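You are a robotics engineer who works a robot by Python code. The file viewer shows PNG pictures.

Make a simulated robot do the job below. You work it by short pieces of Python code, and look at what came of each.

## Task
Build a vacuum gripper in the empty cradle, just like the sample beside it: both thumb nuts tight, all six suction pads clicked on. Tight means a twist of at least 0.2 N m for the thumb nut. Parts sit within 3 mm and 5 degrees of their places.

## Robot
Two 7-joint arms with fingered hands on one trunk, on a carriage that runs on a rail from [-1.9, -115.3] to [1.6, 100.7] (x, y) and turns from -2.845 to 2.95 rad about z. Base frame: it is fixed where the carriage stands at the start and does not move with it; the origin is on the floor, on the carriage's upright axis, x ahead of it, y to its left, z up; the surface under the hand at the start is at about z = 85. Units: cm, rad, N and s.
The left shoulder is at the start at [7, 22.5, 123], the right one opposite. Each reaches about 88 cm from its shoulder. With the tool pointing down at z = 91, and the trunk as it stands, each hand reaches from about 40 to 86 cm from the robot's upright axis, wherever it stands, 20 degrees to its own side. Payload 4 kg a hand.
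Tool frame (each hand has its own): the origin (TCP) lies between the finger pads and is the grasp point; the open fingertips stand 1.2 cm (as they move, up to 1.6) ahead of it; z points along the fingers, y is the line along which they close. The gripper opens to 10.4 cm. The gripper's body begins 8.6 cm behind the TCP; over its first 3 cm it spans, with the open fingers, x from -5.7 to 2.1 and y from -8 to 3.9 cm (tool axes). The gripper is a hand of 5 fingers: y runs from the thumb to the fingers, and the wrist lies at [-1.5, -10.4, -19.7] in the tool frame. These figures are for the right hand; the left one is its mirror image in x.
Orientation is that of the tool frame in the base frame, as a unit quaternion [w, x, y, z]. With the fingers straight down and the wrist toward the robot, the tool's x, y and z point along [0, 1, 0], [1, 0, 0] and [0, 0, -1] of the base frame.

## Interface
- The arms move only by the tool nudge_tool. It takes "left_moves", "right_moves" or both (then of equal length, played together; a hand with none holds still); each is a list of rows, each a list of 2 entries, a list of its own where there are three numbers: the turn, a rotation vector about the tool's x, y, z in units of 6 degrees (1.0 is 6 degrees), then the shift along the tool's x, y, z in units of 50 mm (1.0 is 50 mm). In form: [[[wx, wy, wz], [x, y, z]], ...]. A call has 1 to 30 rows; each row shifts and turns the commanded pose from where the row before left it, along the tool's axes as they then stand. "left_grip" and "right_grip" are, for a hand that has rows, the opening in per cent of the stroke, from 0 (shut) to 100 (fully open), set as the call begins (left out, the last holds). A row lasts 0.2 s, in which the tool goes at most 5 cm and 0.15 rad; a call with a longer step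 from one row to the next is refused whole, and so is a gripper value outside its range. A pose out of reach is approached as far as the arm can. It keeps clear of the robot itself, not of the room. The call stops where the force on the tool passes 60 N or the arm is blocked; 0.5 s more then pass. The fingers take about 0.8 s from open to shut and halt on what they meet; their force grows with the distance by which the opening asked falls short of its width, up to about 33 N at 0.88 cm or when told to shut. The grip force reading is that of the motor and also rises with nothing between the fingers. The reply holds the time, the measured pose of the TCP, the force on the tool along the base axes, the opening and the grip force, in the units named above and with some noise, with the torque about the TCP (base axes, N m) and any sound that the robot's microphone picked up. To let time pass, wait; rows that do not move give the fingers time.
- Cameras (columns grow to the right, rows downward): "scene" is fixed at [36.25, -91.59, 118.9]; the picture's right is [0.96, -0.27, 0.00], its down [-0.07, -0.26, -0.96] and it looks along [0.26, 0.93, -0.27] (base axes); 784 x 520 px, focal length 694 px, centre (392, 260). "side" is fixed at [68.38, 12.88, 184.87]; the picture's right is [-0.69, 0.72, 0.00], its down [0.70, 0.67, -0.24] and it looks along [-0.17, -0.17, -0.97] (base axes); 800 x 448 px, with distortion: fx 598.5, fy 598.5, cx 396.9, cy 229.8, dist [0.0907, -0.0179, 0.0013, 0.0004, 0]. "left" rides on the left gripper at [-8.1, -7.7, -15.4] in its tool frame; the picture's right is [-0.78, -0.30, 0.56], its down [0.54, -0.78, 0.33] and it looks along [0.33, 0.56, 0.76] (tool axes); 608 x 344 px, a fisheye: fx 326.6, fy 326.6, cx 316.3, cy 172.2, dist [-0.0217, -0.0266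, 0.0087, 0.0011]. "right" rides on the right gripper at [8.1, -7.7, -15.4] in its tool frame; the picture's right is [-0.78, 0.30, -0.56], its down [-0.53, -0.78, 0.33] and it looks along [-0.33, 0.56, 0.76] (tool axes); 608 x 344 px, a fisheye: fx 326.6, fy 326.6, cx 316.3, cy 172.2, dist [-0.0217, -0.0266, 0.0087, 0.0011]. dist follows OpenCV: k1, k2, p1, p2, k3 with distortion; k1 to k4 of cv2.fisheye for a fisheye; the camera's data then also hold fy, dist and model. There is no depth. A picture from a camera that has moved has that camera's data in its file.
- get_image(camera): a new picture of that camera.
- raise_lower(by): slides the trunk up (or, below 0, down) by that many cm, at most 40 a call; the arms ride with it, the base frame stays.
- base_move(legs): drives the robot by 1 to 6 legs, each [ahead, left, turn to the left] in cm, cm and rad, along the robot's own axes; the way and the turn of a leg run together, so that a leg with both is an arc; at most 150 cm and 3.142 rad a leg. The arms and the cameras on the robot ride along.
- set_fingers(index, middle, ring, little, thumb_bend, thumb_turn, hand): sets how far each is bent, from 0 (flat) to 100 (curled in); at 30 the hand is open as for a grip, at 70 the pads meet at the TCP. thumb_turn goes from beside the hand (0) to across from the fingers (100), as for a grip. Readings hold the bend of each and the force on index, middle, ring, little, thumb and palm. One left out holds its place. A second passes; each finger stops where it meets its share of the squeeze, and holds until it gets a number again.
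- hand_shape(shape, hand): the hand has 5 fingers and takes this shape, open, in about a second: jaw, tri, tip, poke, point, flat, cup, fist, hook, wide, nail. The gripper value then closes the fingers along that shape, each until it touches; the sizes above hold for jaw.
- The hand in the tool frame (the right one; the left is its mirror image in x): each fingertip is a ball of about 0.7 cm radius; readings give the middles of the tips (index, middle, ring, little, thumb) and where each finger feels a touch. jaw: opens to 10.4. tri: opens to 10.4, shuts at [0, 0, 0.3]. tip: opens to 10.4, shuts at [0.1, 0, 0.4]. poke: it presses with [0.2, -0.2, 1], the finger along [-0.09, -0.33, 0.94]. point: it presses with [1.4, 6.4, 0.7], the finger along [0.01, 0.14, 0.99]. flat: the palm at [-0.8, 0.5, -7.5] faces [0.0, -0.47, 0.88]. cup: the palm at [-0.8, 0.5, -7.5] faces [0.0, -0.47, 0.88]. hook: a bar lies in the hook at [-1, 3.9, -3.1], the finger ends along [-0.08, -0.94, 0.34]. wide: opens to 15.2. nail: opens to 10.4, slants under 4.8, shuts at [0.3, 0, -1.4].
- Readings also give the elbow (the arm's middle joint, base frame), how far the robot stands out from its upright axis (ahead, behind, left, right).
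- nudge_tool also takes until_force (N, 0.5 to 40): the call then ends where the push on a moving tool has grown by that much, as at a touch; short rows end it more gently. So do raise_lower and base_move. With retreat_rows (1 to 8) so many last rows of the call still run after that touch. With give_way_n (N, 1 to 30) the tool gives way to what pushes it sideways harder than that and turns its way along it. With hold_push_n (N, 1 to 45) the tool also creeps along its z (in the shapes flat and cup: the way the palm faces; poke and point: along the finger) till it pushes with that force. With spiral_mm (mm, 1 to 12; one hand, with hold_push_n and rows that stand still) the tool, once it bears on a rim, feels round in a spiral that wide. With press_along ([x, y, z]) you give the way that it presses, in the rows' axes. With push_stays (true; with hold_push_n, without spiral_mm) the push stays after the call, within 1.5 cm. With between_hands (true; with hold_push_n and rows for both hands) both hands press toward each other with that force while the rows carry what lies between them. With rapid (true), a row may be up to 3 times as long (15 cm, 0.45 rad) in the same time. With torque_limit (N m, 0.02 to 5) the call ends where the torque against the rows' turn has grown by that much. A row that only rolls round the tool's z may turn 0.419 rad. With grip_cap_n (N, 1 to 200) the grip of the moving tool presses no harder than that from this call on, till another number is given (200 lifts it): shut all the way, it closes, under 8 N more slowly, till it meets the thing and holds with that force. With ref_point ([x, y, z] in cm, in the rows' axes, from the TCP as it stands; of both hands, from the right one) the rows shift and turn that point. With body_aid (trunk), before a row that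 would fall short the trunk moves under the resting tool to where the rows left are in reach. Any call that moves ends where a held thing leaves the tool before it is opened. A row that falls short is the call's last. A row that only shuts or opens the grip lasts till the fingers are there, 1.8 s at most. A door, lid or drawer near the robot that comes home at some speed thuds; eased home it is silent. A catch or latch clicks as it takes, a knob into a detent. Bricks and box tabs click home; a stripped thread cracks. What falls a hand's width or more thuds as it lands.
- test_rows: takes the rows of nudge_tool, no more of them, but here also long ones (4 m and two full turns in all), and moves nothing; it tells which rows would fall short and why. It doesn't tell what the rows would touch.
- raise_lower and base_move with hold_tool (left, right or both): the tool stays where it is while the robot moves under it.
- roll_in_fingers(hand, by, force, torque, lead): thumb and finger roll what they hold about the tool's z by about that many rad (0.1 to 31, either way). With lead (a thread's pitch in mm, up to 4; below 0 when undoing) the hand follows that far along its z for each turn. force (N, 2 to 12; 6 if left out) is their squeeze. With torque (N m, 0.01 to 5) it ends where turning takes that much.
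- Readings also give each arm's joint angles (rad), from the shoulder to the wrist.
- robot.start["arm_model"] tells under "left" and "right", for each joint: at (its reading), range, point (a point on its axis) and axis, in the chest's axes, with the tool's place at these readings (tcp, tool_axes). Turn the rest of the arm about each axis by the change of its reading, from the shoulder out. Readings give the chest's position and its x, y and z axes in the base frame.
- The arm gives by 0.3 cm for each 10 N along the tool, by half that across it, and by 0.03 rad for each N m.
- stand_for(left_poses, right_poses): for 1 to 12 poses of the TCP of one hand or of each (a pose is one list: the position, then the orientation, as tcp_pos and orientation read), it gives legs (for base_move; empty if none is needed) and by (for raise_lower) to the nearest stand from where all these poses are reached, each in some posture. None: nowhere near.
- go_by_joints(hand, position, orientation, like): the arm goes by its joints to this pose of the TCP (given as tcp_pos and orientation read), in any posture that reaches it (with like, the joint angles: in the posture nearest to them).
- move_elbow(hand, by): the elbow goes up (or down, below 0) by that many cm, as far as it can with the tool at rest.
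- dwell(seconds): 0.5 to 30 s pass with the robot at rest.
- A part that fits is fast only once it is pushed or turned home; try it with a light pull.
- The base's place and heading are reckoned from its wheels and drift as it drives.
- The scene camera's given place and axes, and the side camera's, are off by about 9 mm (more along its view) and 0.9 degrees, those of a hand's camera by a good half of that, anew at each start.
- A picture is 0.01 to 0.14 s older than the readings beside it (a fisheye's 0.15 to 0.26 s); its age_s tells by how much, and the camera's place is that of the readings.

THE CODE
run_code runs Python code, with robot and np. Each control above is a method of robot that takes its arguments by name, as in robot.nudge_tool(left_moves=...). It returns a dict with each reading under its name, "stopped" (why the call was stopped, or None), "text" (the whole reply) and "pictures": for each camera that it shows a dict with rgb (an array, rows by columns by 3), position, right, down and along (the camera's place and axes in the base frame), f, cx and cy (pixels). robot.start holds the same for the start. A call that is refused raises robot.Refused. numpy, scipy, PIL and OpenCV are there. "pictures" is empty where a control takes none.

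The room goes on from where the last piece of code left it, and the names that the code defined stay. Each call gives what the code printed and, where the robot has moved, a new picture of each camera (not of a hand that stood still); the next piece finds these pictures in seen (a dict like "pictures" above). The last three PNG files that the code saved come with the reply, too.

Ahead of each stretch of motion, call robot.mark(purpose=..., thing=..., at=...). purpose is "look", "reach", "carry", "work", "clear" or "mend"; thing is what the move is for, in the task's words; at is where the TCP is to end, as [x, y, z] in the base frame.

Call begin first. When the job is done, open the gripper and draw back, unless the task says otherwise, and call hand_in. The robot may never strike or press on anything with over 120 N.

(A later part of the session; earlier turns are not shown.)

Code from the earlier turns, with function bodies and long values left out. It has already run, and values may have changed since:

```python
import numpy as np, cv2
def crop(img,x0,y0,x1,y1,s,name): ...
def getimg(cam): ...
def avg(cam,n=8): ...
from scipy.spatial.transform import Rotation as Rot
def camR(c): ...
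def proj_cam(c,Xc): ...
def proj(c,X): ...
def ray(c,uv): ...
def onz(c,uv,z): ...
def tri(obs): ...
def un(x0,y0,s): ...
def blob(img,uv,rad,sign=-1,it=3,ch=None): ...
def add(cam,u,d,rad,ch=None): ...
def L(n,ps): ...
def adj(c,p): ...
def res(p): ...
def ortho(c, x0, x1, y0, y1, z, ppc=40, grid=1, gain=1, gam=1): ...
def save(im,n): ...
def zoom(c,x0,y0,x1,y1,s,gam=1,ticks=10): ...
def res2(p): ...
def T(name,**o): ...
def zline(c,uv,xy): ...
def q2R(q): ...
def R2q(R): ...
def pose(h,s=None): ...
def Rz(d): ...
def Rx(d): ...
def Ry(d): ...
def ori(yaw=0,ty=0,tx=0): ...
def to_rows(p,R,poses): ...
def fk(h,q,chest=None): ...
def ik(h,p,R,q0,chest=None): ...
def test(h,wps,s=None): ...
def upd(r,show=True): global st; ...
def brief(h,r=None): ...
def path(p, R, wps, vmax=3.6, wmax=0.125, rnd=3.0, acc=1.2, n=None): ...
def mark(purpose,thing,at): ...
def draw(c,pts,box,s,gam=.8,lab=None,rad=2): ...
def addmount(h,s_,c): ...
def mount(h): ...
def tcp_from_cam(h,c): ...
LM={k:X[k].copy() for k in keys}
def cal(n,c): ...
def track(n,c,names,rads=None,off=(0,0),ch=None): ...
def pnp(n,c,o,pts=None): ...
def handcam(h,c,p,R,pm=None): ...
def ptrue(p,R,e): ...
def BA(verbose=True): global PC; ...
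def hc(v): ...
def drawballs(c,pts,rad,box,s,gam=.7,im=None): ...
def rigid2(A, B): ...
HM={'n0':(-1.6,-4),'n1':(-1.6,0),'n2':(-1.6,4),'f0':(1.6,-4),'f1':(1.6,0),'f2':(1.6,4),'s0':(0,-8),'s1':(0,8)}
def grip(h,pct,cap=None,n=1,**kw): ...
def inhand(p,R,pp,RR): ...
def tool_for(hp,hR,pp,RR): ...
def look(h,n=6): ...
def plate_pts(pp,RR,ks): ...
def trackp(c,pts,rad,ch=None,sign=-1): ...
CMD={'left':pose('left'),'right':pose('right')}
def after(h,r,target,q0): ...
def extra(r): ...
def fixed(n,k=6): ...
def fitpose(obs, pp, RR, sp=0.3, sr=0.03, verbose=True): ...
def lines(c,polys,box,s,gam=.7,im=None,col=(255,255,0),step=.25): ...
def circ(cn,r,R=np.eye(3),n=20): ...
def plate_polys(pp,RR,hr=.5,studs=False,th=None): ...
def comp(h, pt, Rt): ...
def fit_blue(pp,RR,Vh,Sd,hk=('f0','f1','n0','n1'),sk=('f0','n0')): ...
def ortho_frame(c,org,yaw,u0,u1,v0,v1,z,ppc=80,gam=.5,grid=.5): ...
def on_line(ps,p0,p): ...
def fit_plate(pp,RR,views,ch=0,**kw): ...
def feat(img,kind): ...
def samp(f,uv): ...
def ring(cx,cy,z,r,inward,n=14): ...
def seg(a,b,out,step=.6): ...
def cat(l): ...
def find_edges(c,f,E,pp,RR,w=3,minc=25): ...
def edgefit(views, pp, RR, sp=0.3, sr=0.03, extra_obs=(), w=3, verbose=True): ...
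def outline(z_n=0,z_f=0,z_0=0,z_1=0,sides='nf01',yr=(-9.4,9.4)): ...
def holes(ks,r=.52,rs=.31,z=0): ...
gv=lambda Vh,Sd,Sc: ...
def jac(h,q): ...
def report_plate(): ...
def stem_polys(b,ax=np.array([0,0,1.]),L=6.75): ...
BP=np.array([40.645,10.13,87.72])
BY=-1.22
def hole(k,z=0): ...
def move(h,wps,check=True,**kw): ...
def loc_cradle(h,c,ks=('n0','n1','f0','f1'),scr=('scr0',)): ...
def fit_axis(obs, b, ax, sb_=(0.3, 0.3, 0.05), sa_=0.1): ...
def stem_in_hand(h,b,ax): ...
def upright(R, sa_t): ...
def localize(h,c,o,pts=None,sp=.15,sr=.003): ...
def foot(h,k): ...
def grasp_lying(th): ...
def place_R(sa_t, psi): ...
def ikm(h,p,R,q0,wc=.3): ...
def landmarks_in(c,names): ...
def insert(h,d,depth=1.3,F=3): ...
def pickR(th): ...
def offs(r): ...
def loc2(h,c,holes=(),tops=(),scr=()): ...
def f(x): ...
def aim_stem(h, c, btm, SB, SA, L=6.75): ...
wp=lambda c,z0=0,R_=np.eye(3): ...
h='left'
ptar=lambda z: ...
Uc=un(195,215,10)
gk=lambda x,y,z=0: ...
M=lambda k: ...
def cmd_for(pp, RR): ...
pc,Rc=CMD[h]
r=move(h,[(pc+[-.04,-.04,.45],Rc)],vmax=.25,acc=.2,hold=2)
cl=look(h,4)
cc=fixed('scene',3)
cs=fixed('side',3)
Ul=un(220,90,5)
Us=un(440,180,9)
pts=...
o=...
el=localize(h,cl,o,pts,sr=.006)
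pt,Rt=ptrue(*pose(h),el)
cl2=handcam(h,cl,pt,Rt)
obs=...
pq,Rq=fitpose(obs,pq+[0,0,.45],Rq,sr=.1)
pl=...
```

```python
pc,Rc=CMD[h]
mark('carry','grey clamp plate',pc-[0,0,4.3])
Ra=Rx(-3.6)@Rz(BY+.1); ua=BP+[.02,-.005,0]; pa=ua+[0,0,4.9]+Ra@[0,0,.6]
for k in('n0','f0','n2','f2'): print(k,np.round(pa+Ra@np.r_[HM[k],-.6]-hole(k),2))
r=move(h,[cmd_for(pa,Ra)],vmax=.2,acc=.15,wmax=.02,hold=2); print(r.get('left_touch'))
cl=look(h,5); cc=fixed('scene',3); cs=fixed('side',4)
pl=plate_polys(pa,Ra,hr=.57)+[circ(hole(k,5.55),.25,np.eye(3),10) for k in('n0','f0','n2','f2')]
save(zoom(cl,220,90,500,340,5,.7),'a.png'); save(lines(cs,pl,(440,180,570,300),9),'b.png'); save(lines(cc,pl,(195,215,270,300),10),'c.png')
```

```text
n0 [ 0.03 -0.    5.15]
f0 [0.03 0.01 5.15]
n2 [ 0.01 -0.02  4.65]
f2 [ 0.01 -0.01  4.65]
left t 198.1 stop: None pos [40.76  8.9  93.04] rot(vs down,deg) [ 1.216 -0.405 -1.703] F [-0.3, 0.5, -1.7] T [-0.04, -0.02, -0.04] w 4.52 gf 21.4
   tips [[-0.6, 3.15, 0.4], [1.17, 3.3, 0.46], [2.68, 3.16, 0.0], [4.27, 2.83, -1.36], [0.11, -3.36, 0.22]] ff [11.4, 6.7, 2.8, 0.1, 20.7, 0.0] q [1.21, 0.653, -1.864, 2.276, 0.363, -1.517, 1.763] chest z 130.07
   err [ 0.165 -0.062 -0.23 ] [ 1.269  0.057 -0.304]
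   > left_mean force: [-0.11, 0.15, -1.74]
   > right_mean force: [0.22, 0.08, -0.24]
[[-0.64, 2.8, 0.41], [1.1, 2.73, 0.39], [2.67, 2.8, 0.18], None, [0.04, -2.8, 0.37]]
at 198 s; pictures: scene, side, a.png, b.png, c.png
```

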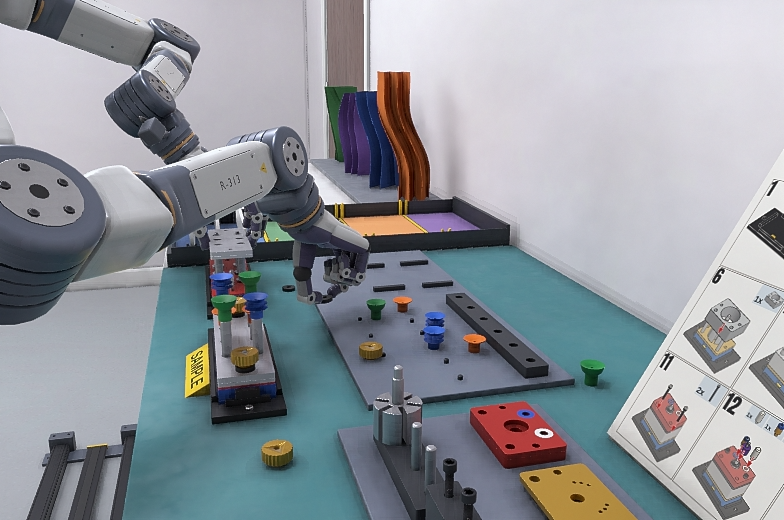

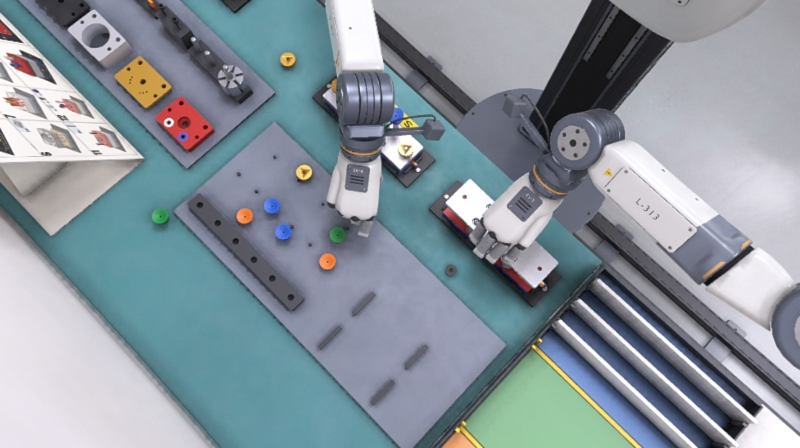

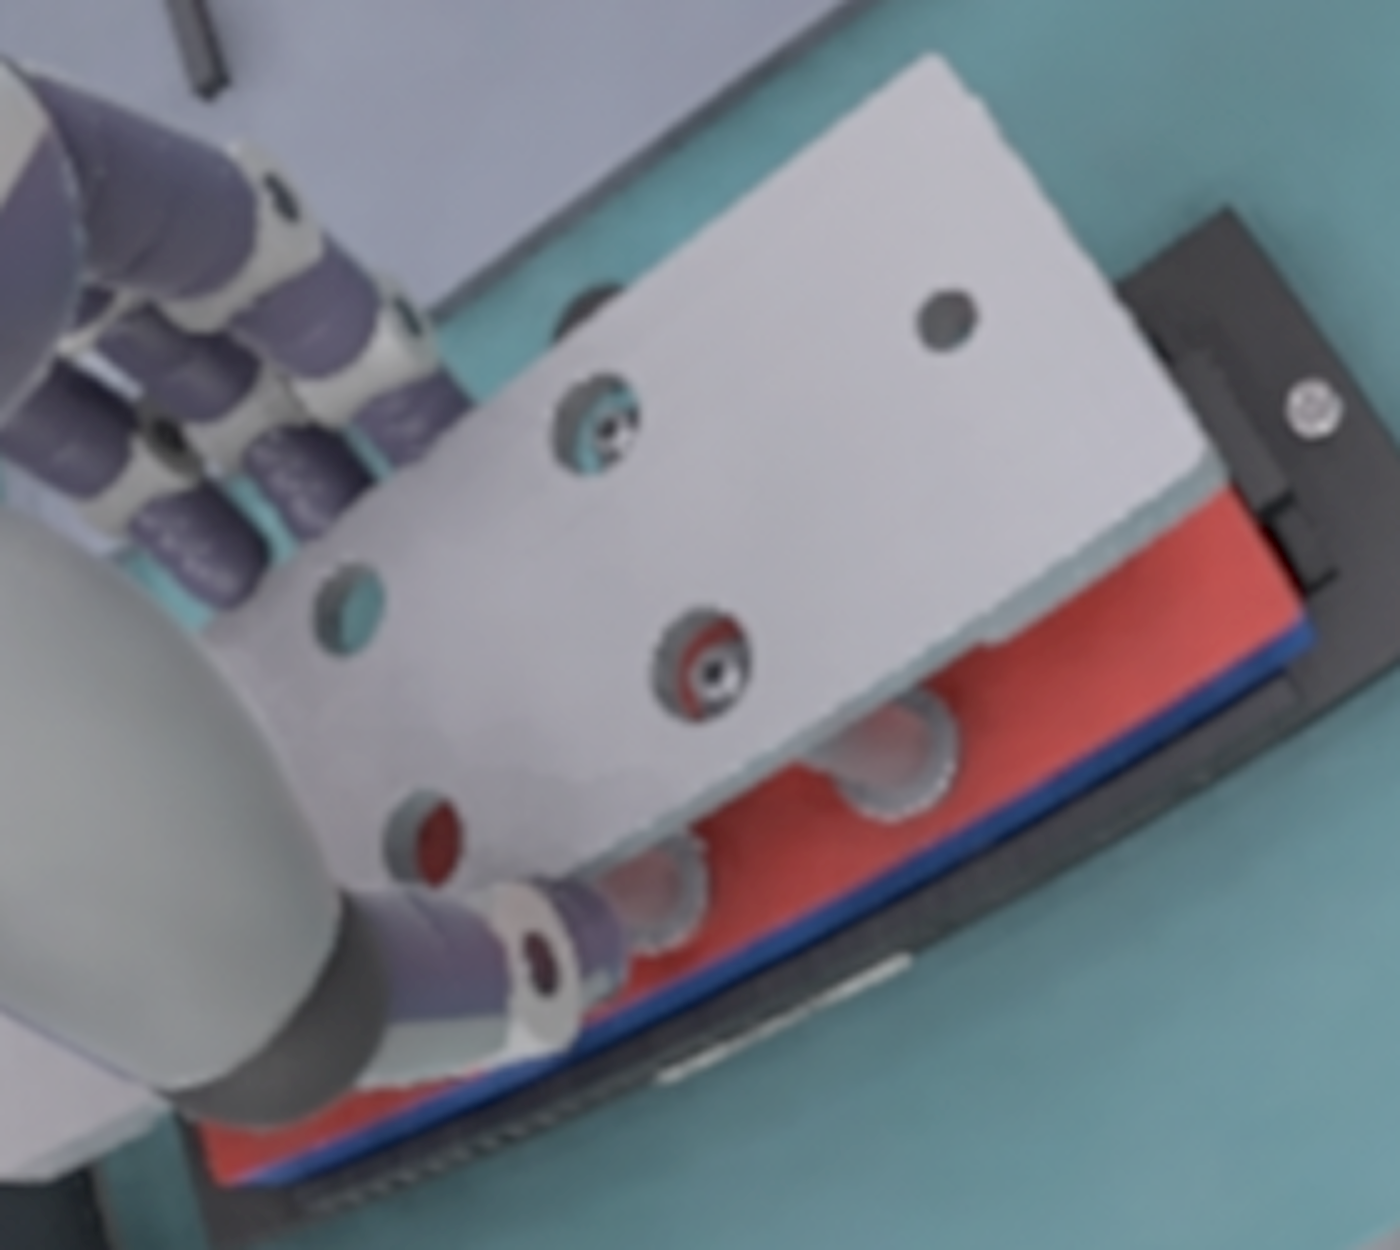

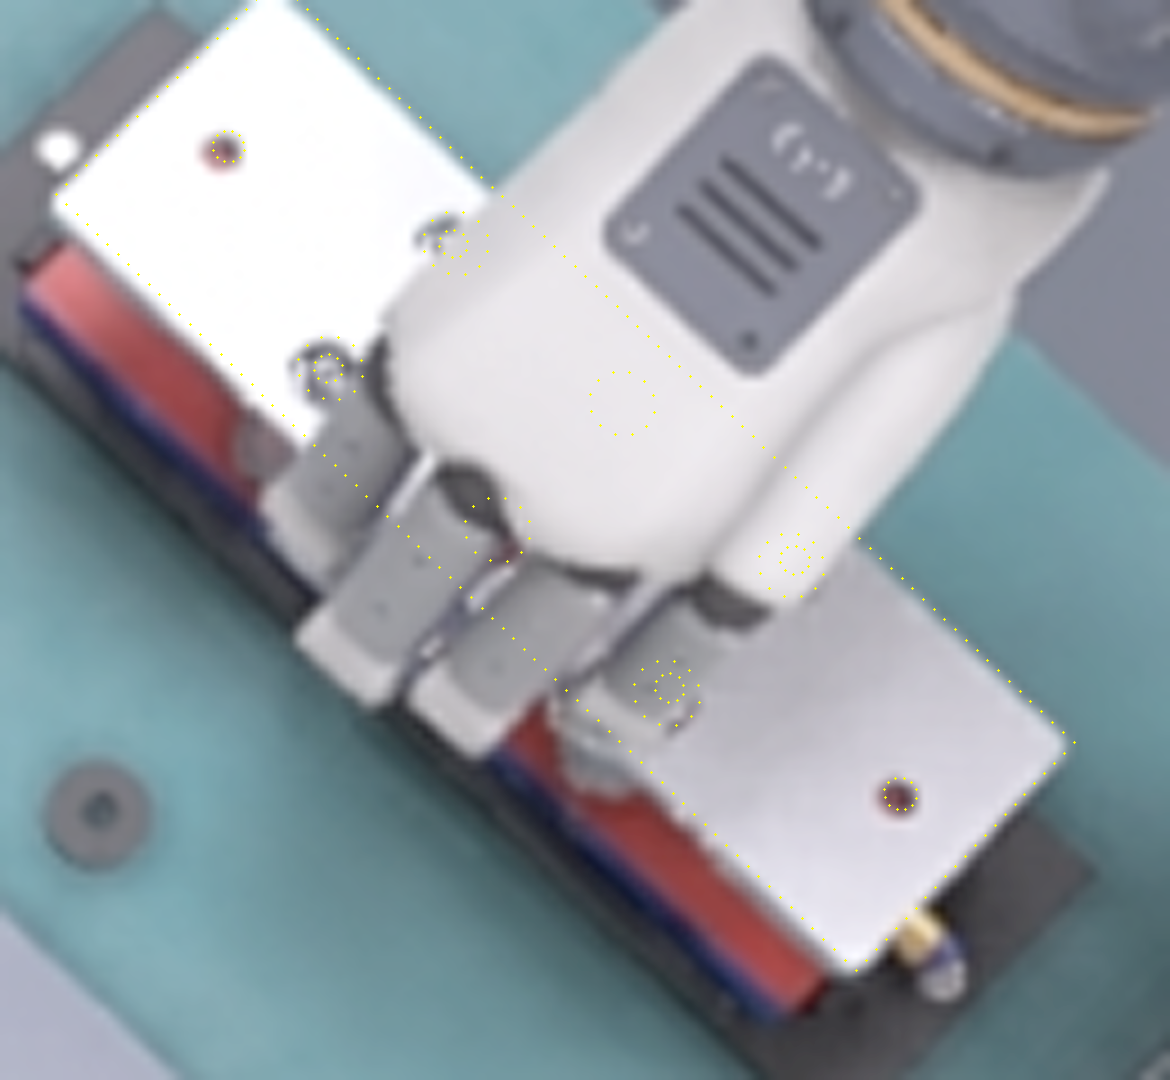

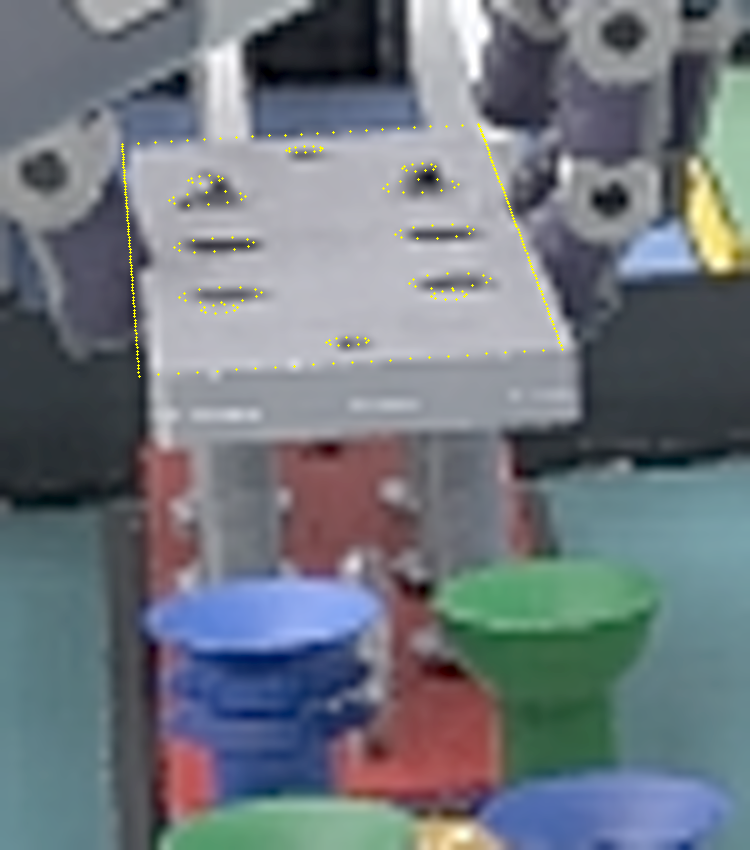

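```python
pts={'scr0':LM['scr0'],'cn0':hole('n0',.25),'cn1':hole('n1',.25),'g0':gk(-2.8,-9.5),'g1':gk(-2.8,9.5),'tn0':hole('n0',5.55),'tf0':hole('f0',5.55)}
o={'scr0':Ul(1314,408),'cn0':Ul(894,755),'cn1':Ul(653,892),'g0':Ul(1309,613),'g1':Ul(222,1185),'tn0':Ul(714,673),'tf0':Ul(609,432)}
el=localize(h,cl,o,pts,sr=.006); pt,Rt=ptrue(*pose(h),el); cl2=handcam(h,cl,pt,Rt)
obs=[(cl2,M(k),Ul(*v),.3) for k,v in dict(s0=(947,320),f0=(596,424),n0=(702,665),f1=(349,609),n1=(424,838)).items()]
obs+=[(cs,M(k),Us(*v),.25) for k,v in dict(s0=(222,151),f0=(324,374),s1=(898,797)).items()]
obs+=[(cc,M(k),Uc(*v),.5) for k,v in dict(n1=(220,244),n0=(230,294),f1=(440,234),f0=(456,283),s0=(350,342),s1=(306,153)).items()]
pq,Rq=fitpose(obs,pa,Ra,sr=.05); print('off',pq-BP,np.degrees(Rot.from_matrix(Rq@Rz(BY).T).as_rotvec()))
for k in HM: print(k,np.round(pq+Rq@np.r_[HM[k],-.6]-hole(k),2))
for k,v,w in [('n0',(714,673),(702,665)),('f0',(609,432),(596,424))]:
    zt=(pq+Rq@M(k))[2]; a=onz(cl2,Ul(*v),93.27); b_=onz(cl2,Ul(*w),zt)-.6*Rq[:,2]; print('nipple',k,a-hole(k),'hole underside - nipple',b_-a)
pl=plate_polys(pq,Rq,hr=.57)+[circ(hole(k,5.55),.25,np.eye(3),10) for k in('n0','f0')]+[circ(hole(k,4.98),.5,np.eye(3),16) for k in('n0','f0')]
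save(np.hstack([lines(cl2,pl,(322,158,378,240),14),zoom(cl2,322,158,378,240,14,.7)]),'a.png')
```

```text
loc e [-0.042  0.158  0.13 ] [ 0.297 -0.859  0.042] res [0.3 0.8 0.1 0.8 0.8 0.2 0.3]
fit [40.743 10.171 93.157] rot [-3.506 -0.528 -0.919] sd [0.013 0.01  0.02 ] [0.213 0.492 0.122] res [ 0.2  0.1 -0.  -0.5 -0.9 -0.9  0.5 -0.6 -0.   1.6  0.8  0.2  1.3 -0.6  0.  -0.3 -0.2  1.  -0.6  1.1 -0.  -0.   0.   0.1  1.1  0.7  0.4 -0.3]
off [0.098 0.041 5.437] [-3.512 -0.49   0.3  ]
n0 [0.12 0.   5.07]
n1 [ 0.1  -0.    4.82]
n2 [ 0.08 -0.01  4.58]
f0 [0.12 0.02 5.1 ]
f1 [0.1  0.01 4.85]
f2 [0.08 0.01 4.61]
s0 [0.14 0.02 5.33]
s1 [ 0.06 -0.01  4.35]
nipple n0 [-0.001 -0.011  5.55 ] hole underside - nipple [ 0.102  0.006 -0.483]
nipple f0 [0.019 0.011 5.55 ] hole underside - nipple [ 0.096  0.012 -0.452]
at 198 s; pictures: a.png
```

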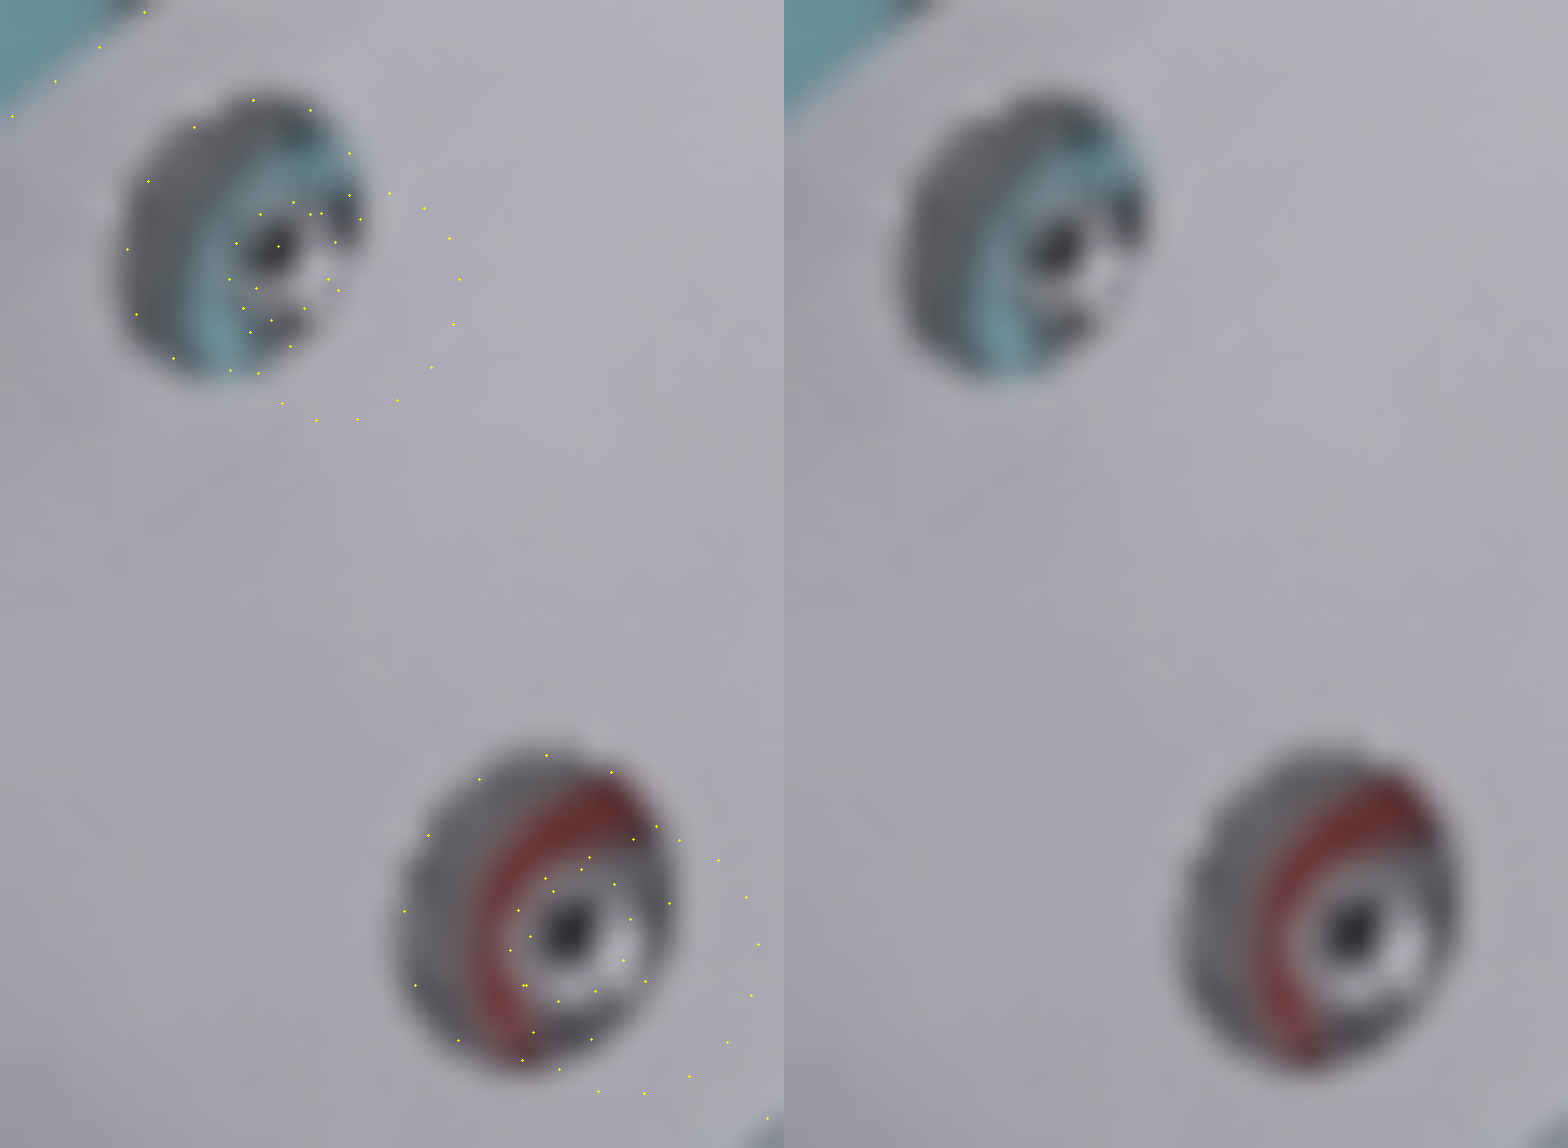

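```python
pc,Rc=CMD[h]
Ra=Rz(-.2)@Rq; pa=pq+[-.092,-.005,.0]
Rb=Rz(BY+.05); pb=BP+[.005,.005,4.55+.6]
pe=BP+[.005,.005,.85]
r=move(h,[cmd_for(pa,Ra),cmd_for(pb,Rb),cmd_for(pe,Rb)],vmax=.36,acc=.09,wmax=.04,rnd=.02,until_force=3.0,hold=1); print(r.get('left_touch'))
print('top by command',pq[2]-(pc[2]-CMD[h][0][2]))
cl=look(h,4); cc=fixed('scene',3); cs=fixed('side',3)
save(zoom(cl,220,90,500,340,4,.7),'a.png'); save(zoom(cc,195,215,270,310,10,.7),'c.png')
```

```text
left t 200.5 stop: stopped in row 9 (left hand): the force on the tool changed by as much as was asked; the commanded pose now lies on the row's line, as far along as the tool got pos [40.7   8.91 91.56] rot(vs down,deg) [ 4.701  0.162 -1.864] F [-0.2, 0.2, -2.9] T [-0.02, -0.02, 0.0] w 4.55 gf 22.2
   tips [[-0.6, 3.15, 0.4], [1.08, 3.15, 0.37], [2.68, 3.16, 0.0], [4.27, 2.83, -1.36], [0.0, -3.36, 0.3]] ff [11.9, 6.7, 2.7, 0.0, 20.9, 0.0] q [1.187, 0.604, -1.878, 2.232, 0.36, -1.56, 1.744] chest z 130.06
   err [ 0.203 -0.017  2.945] [ 1.248  0.093 -0.204]
   > stopped in row 9 (left hand): the force on the tool changed by as much as was asked; the commanded pose now lies on the row's line, as far along as the tool got
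[[-0.61, 2.76, 0.46], [1.09, 2.75, 0.42], [2.73, 2.69, 0.13], None, [-0.06, -2.81, 0.33]]
top by command 91.44695897733938
at 200 s; pictures: scene, left, side, a.png, c.png
```

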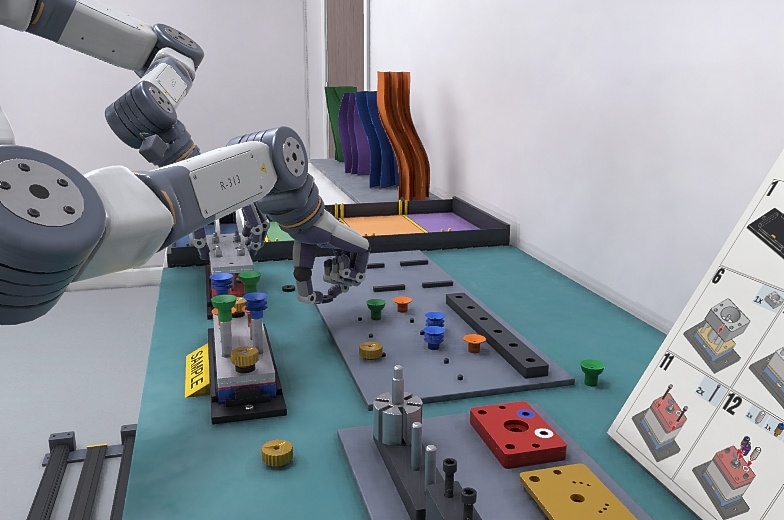

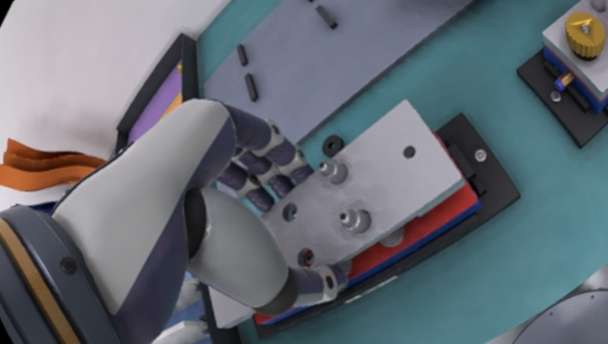

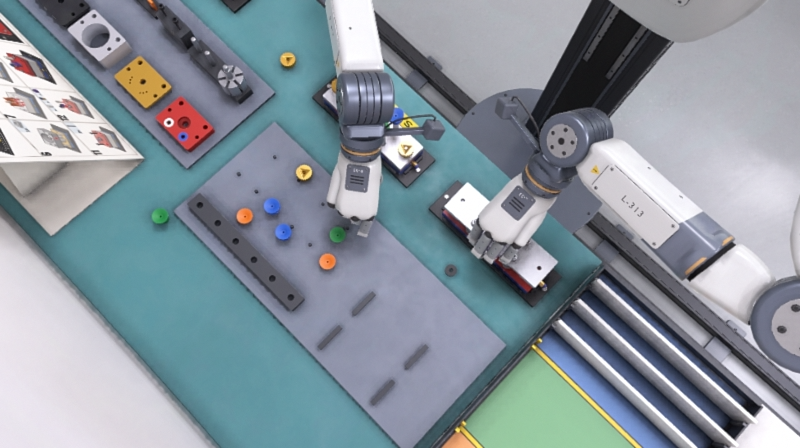

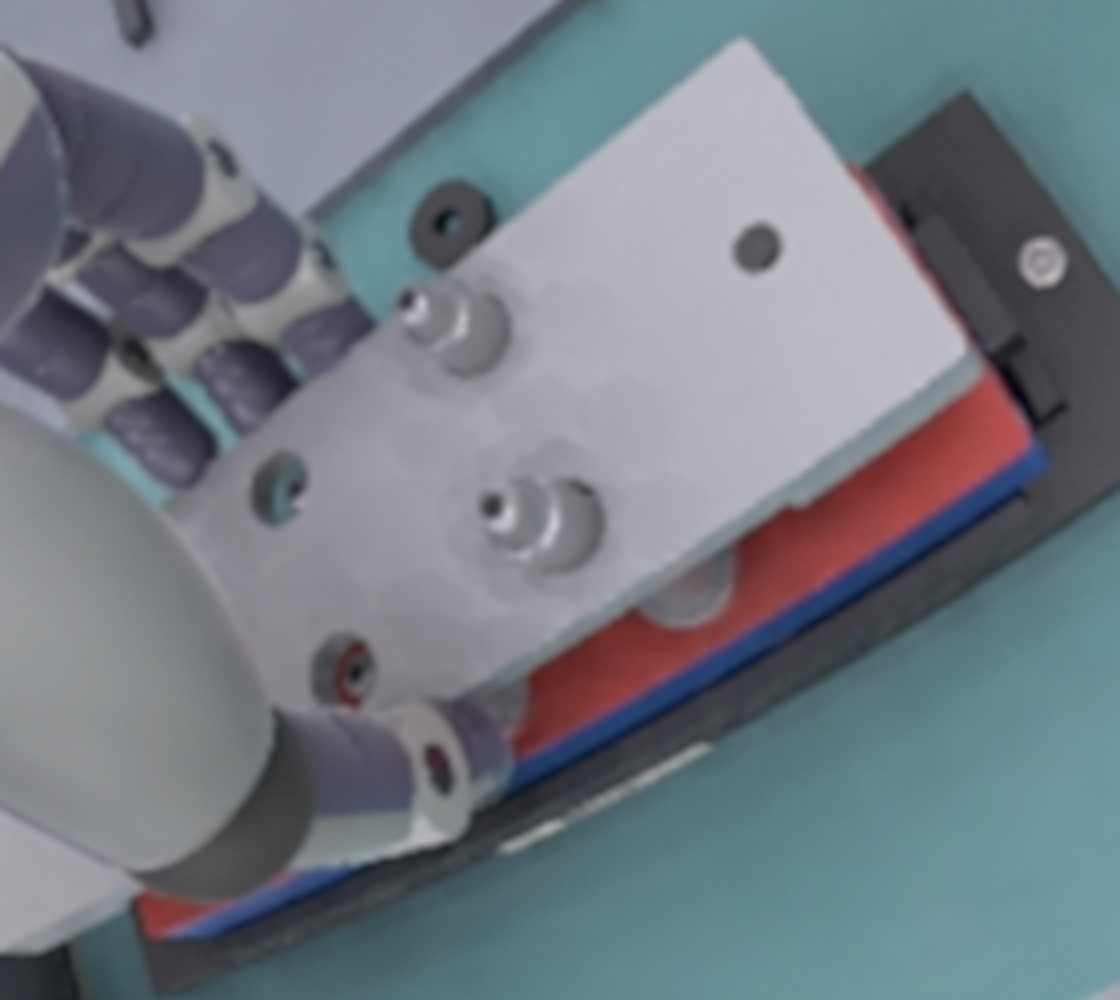

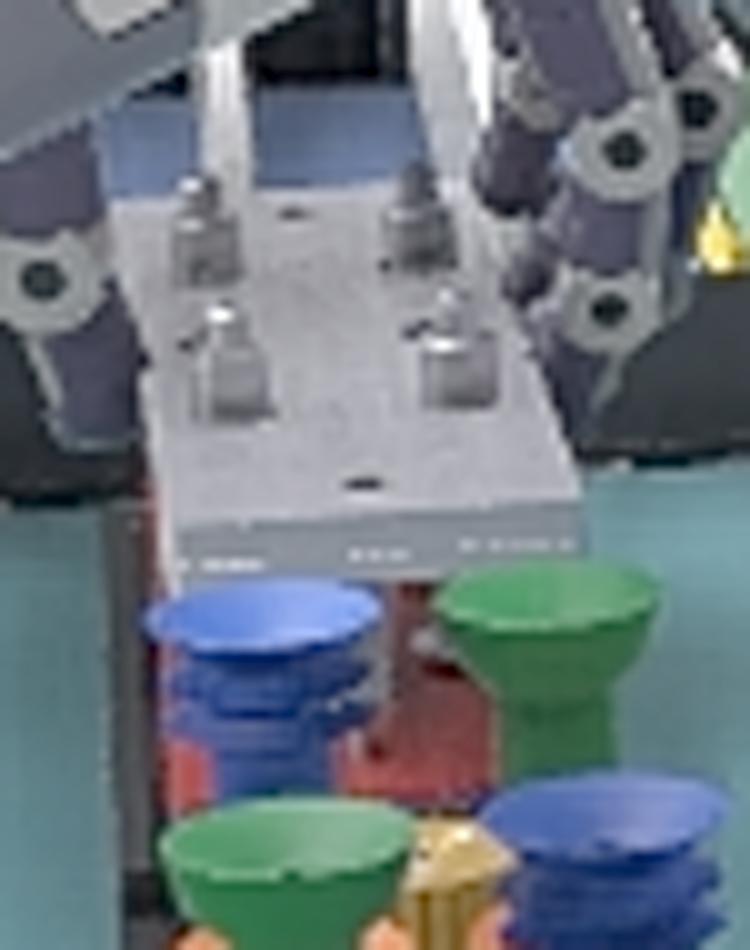

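```python
Ul=un(220,90,4)
pts={'scr0':LM['scr0'],'g0':gk(-2.8,-9.5),'g1':gk(-2.8,9.5),'tn0':hole('n0',5.55),'tf0':hole('f0',5.55),'tn1':hole('n1',3.55),'tf1':hole('f1',3.55)}
o={'scr0':Ul(1043,262),'g0':Ul(1040,440),'g1':Ul(153,936),'tn0':Ul(491,506),'tf0':Ul(406,300),'tn1':Ul(356,674),'tf1':Ul(294,492)}
el=localize(h,cl,o,pts,sr=.008); pt,Rt=ptrue(*pose(h),el); cl2=handcam(h,cl,pt,Rt)
p0_=BP+[0,0,3.85]
obs=[(cl2,M(k),Ul(*v),.3) for k,v in dict(s0=(757,247),f1=(279,488),n1=(343,671)).items()]
obs+=[(cs,M(k),trackp(cs,{k:p0_+Rz(BY)@M(k)},.55,1)[k],.25) for k in('s0','s1')]
obs+=[(cc,M(k),Uc(*v),.5) for k,v in dict(s0=(365,483),s1=(294,213)).items()]
pq,Rq=fitpose(obs,p0_,Rz(BY),sr=.02); print('off',pq-BP,np.degrees(Rot.from_matrix(Rq@Rz(BY).T).as_rotvec()))
for k in HM: print(k,np.round(pq+Rq@np.r_[HM[k],-.6]-hole(k),2))
pl=plate_polys(pq,Rq,hr=.57)+[circ(hole(k,2.85),.25,np.eye(3),10) for k in('s0','s1')]
save(lines(cl2,pl,(260,90,500,300),5),'a.png'); save(lines(cs,pl,(435,175,570,300),9),'b.png')
```

```text
loc e [-0.078  0.148 -0.01 ] [ 0.505 -0.789  0.208] res [1.  1.5 0.8 0.4 0.3 0.1 0.7]
fit [40.589 10.1   91.672] rot [ 0.086 -0.311  0.073] sd [0.016 0.014 0.024] [0.234 0.599 0.135] res [ 0.1 -0.5  0.3 -0.9 -0.3  1.1  0.8  0.5  0.1  0.3 -0.4  0.6 -0.2  0.1]
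off [-0.056 -0.03   3.952] [ 0.082 -0.312  1.293]
n0 [ 0.04 -0.07  3.34]
n1 [-0.05 -0.07  3.34]
n2 [-0.14 -0.06  3.35]
f0 [0.04 0.01 3.35]
f1 [-0.05  0.01  3.36]
f2 [-0.14  0.01  3.37]
s0 [ 0.13 -0.03  3.34]
s1 [-0.23 -0.03  3.36]
at 200 s; pictures: a.png, b.png
```

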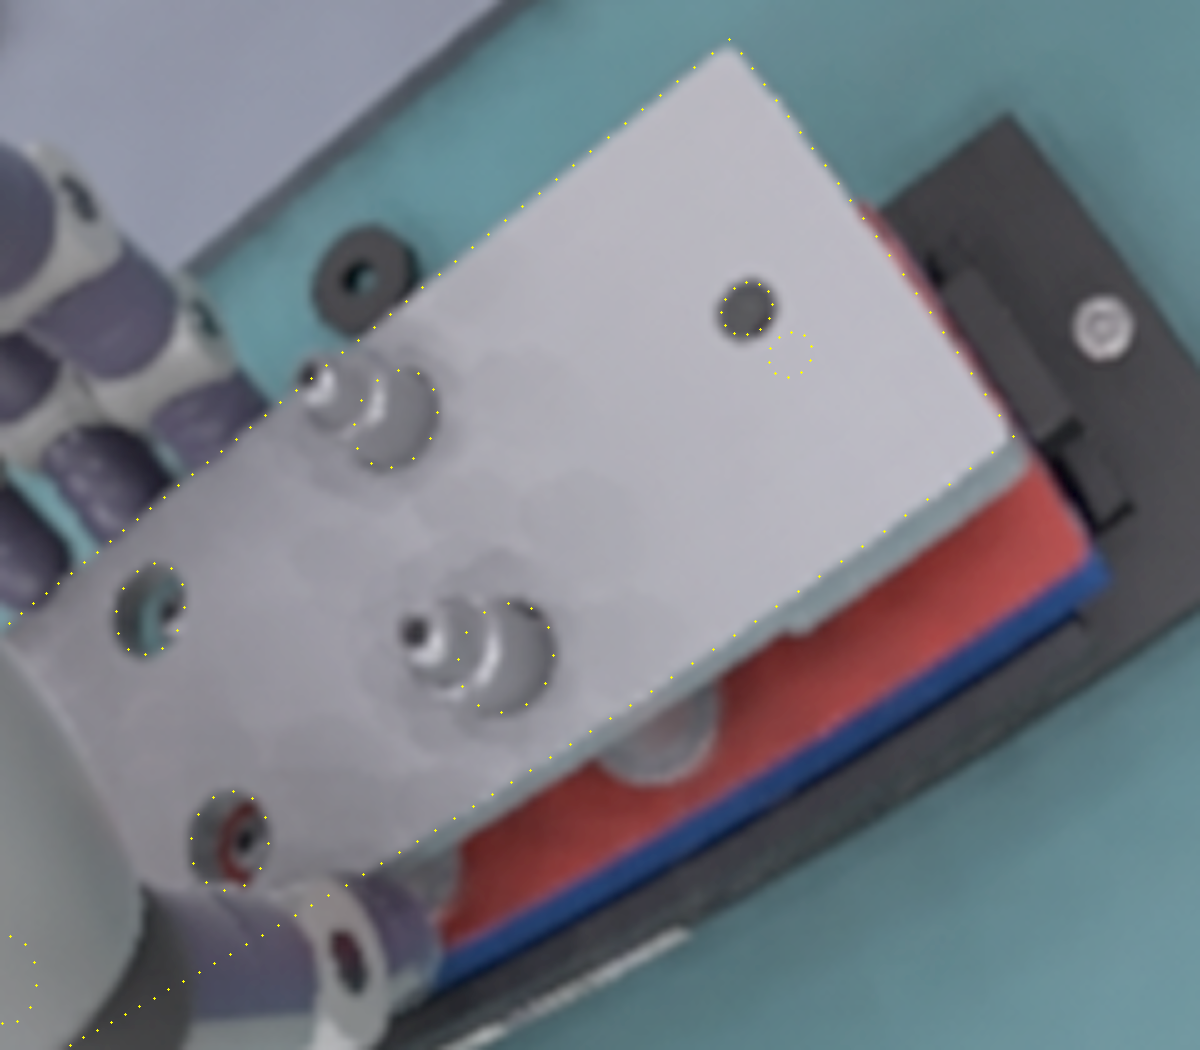

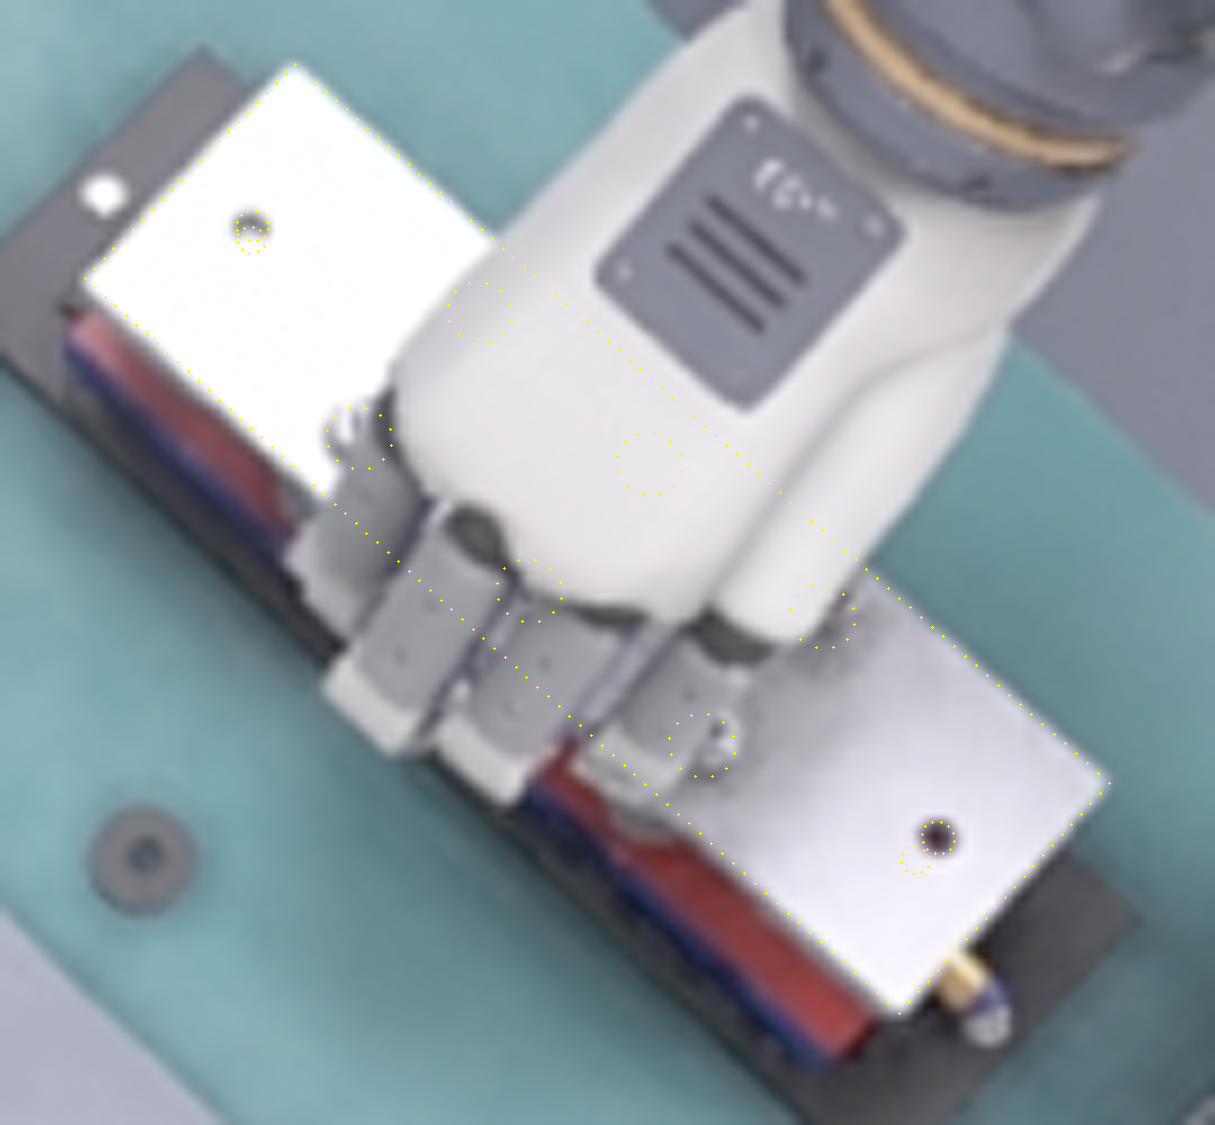

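```python
pc,Rc=CMD[h]
Rb=Rz(BY+.05); pa=BP+[0,0,3.97]; pe=BP+[0,0,.8]
r=move(h,[cmd_for(pa,Rb),cmd_for(pe,Rb)],vmax=.33,acc=.09,wmax=.02,rnd=.02,until_force=4.0,hold=1); print(r.get('left_touch'))
print('top by command',pq[2]-(pc[2]-CMD[h][0][2]))
cl=look(h,4); cc=fixed('scene',3); cs=fixed('side',3); cr=look('right',3)
save(zoom(cl,220,90,500,340,4,.7),'a.png'); save(zoom(cc,195,215,270,310,10,.7),'c.png'); save(zoom(cr,0,0,200,240,4,.7),'b.png')
```

```text
left t 203.8 stop: None pos [40.68  9.09 88.54] rot(vs down,deg) [ 4.865  0.162 -3.243] F [-0.5, 0.9, 1.5] T [0.02, -0.1, 0.05] w 4.52 gf 22.4
   tips [[-0.6, 3.15, 0.4], [1.08, 3.15, 0.37], [2.78, 3.2, -0.02], [4.27, 2.83, -1.36], [0.0, -3.36, 0.3]] ff [11.7, 7.1, 2.9, 0.1, 21.7, 0.0] q [1.134, 0.6, -1.908, 2.168, 0.295, -1.492, 1.73] chest z 130.07
   err [0.151 0.133 0.131] [ 1.492 -0.195 -0.344]
[[-0.58, 2.87, 0.38], [1.14, 2.79, 0.4], [2.76, 2.7, 0.08], None, [0.06, -2.76, 0.34]]
top by command 88.52138230591738
at 204 s; pictures: scene, left, side, a.png, c.png, b.png
```

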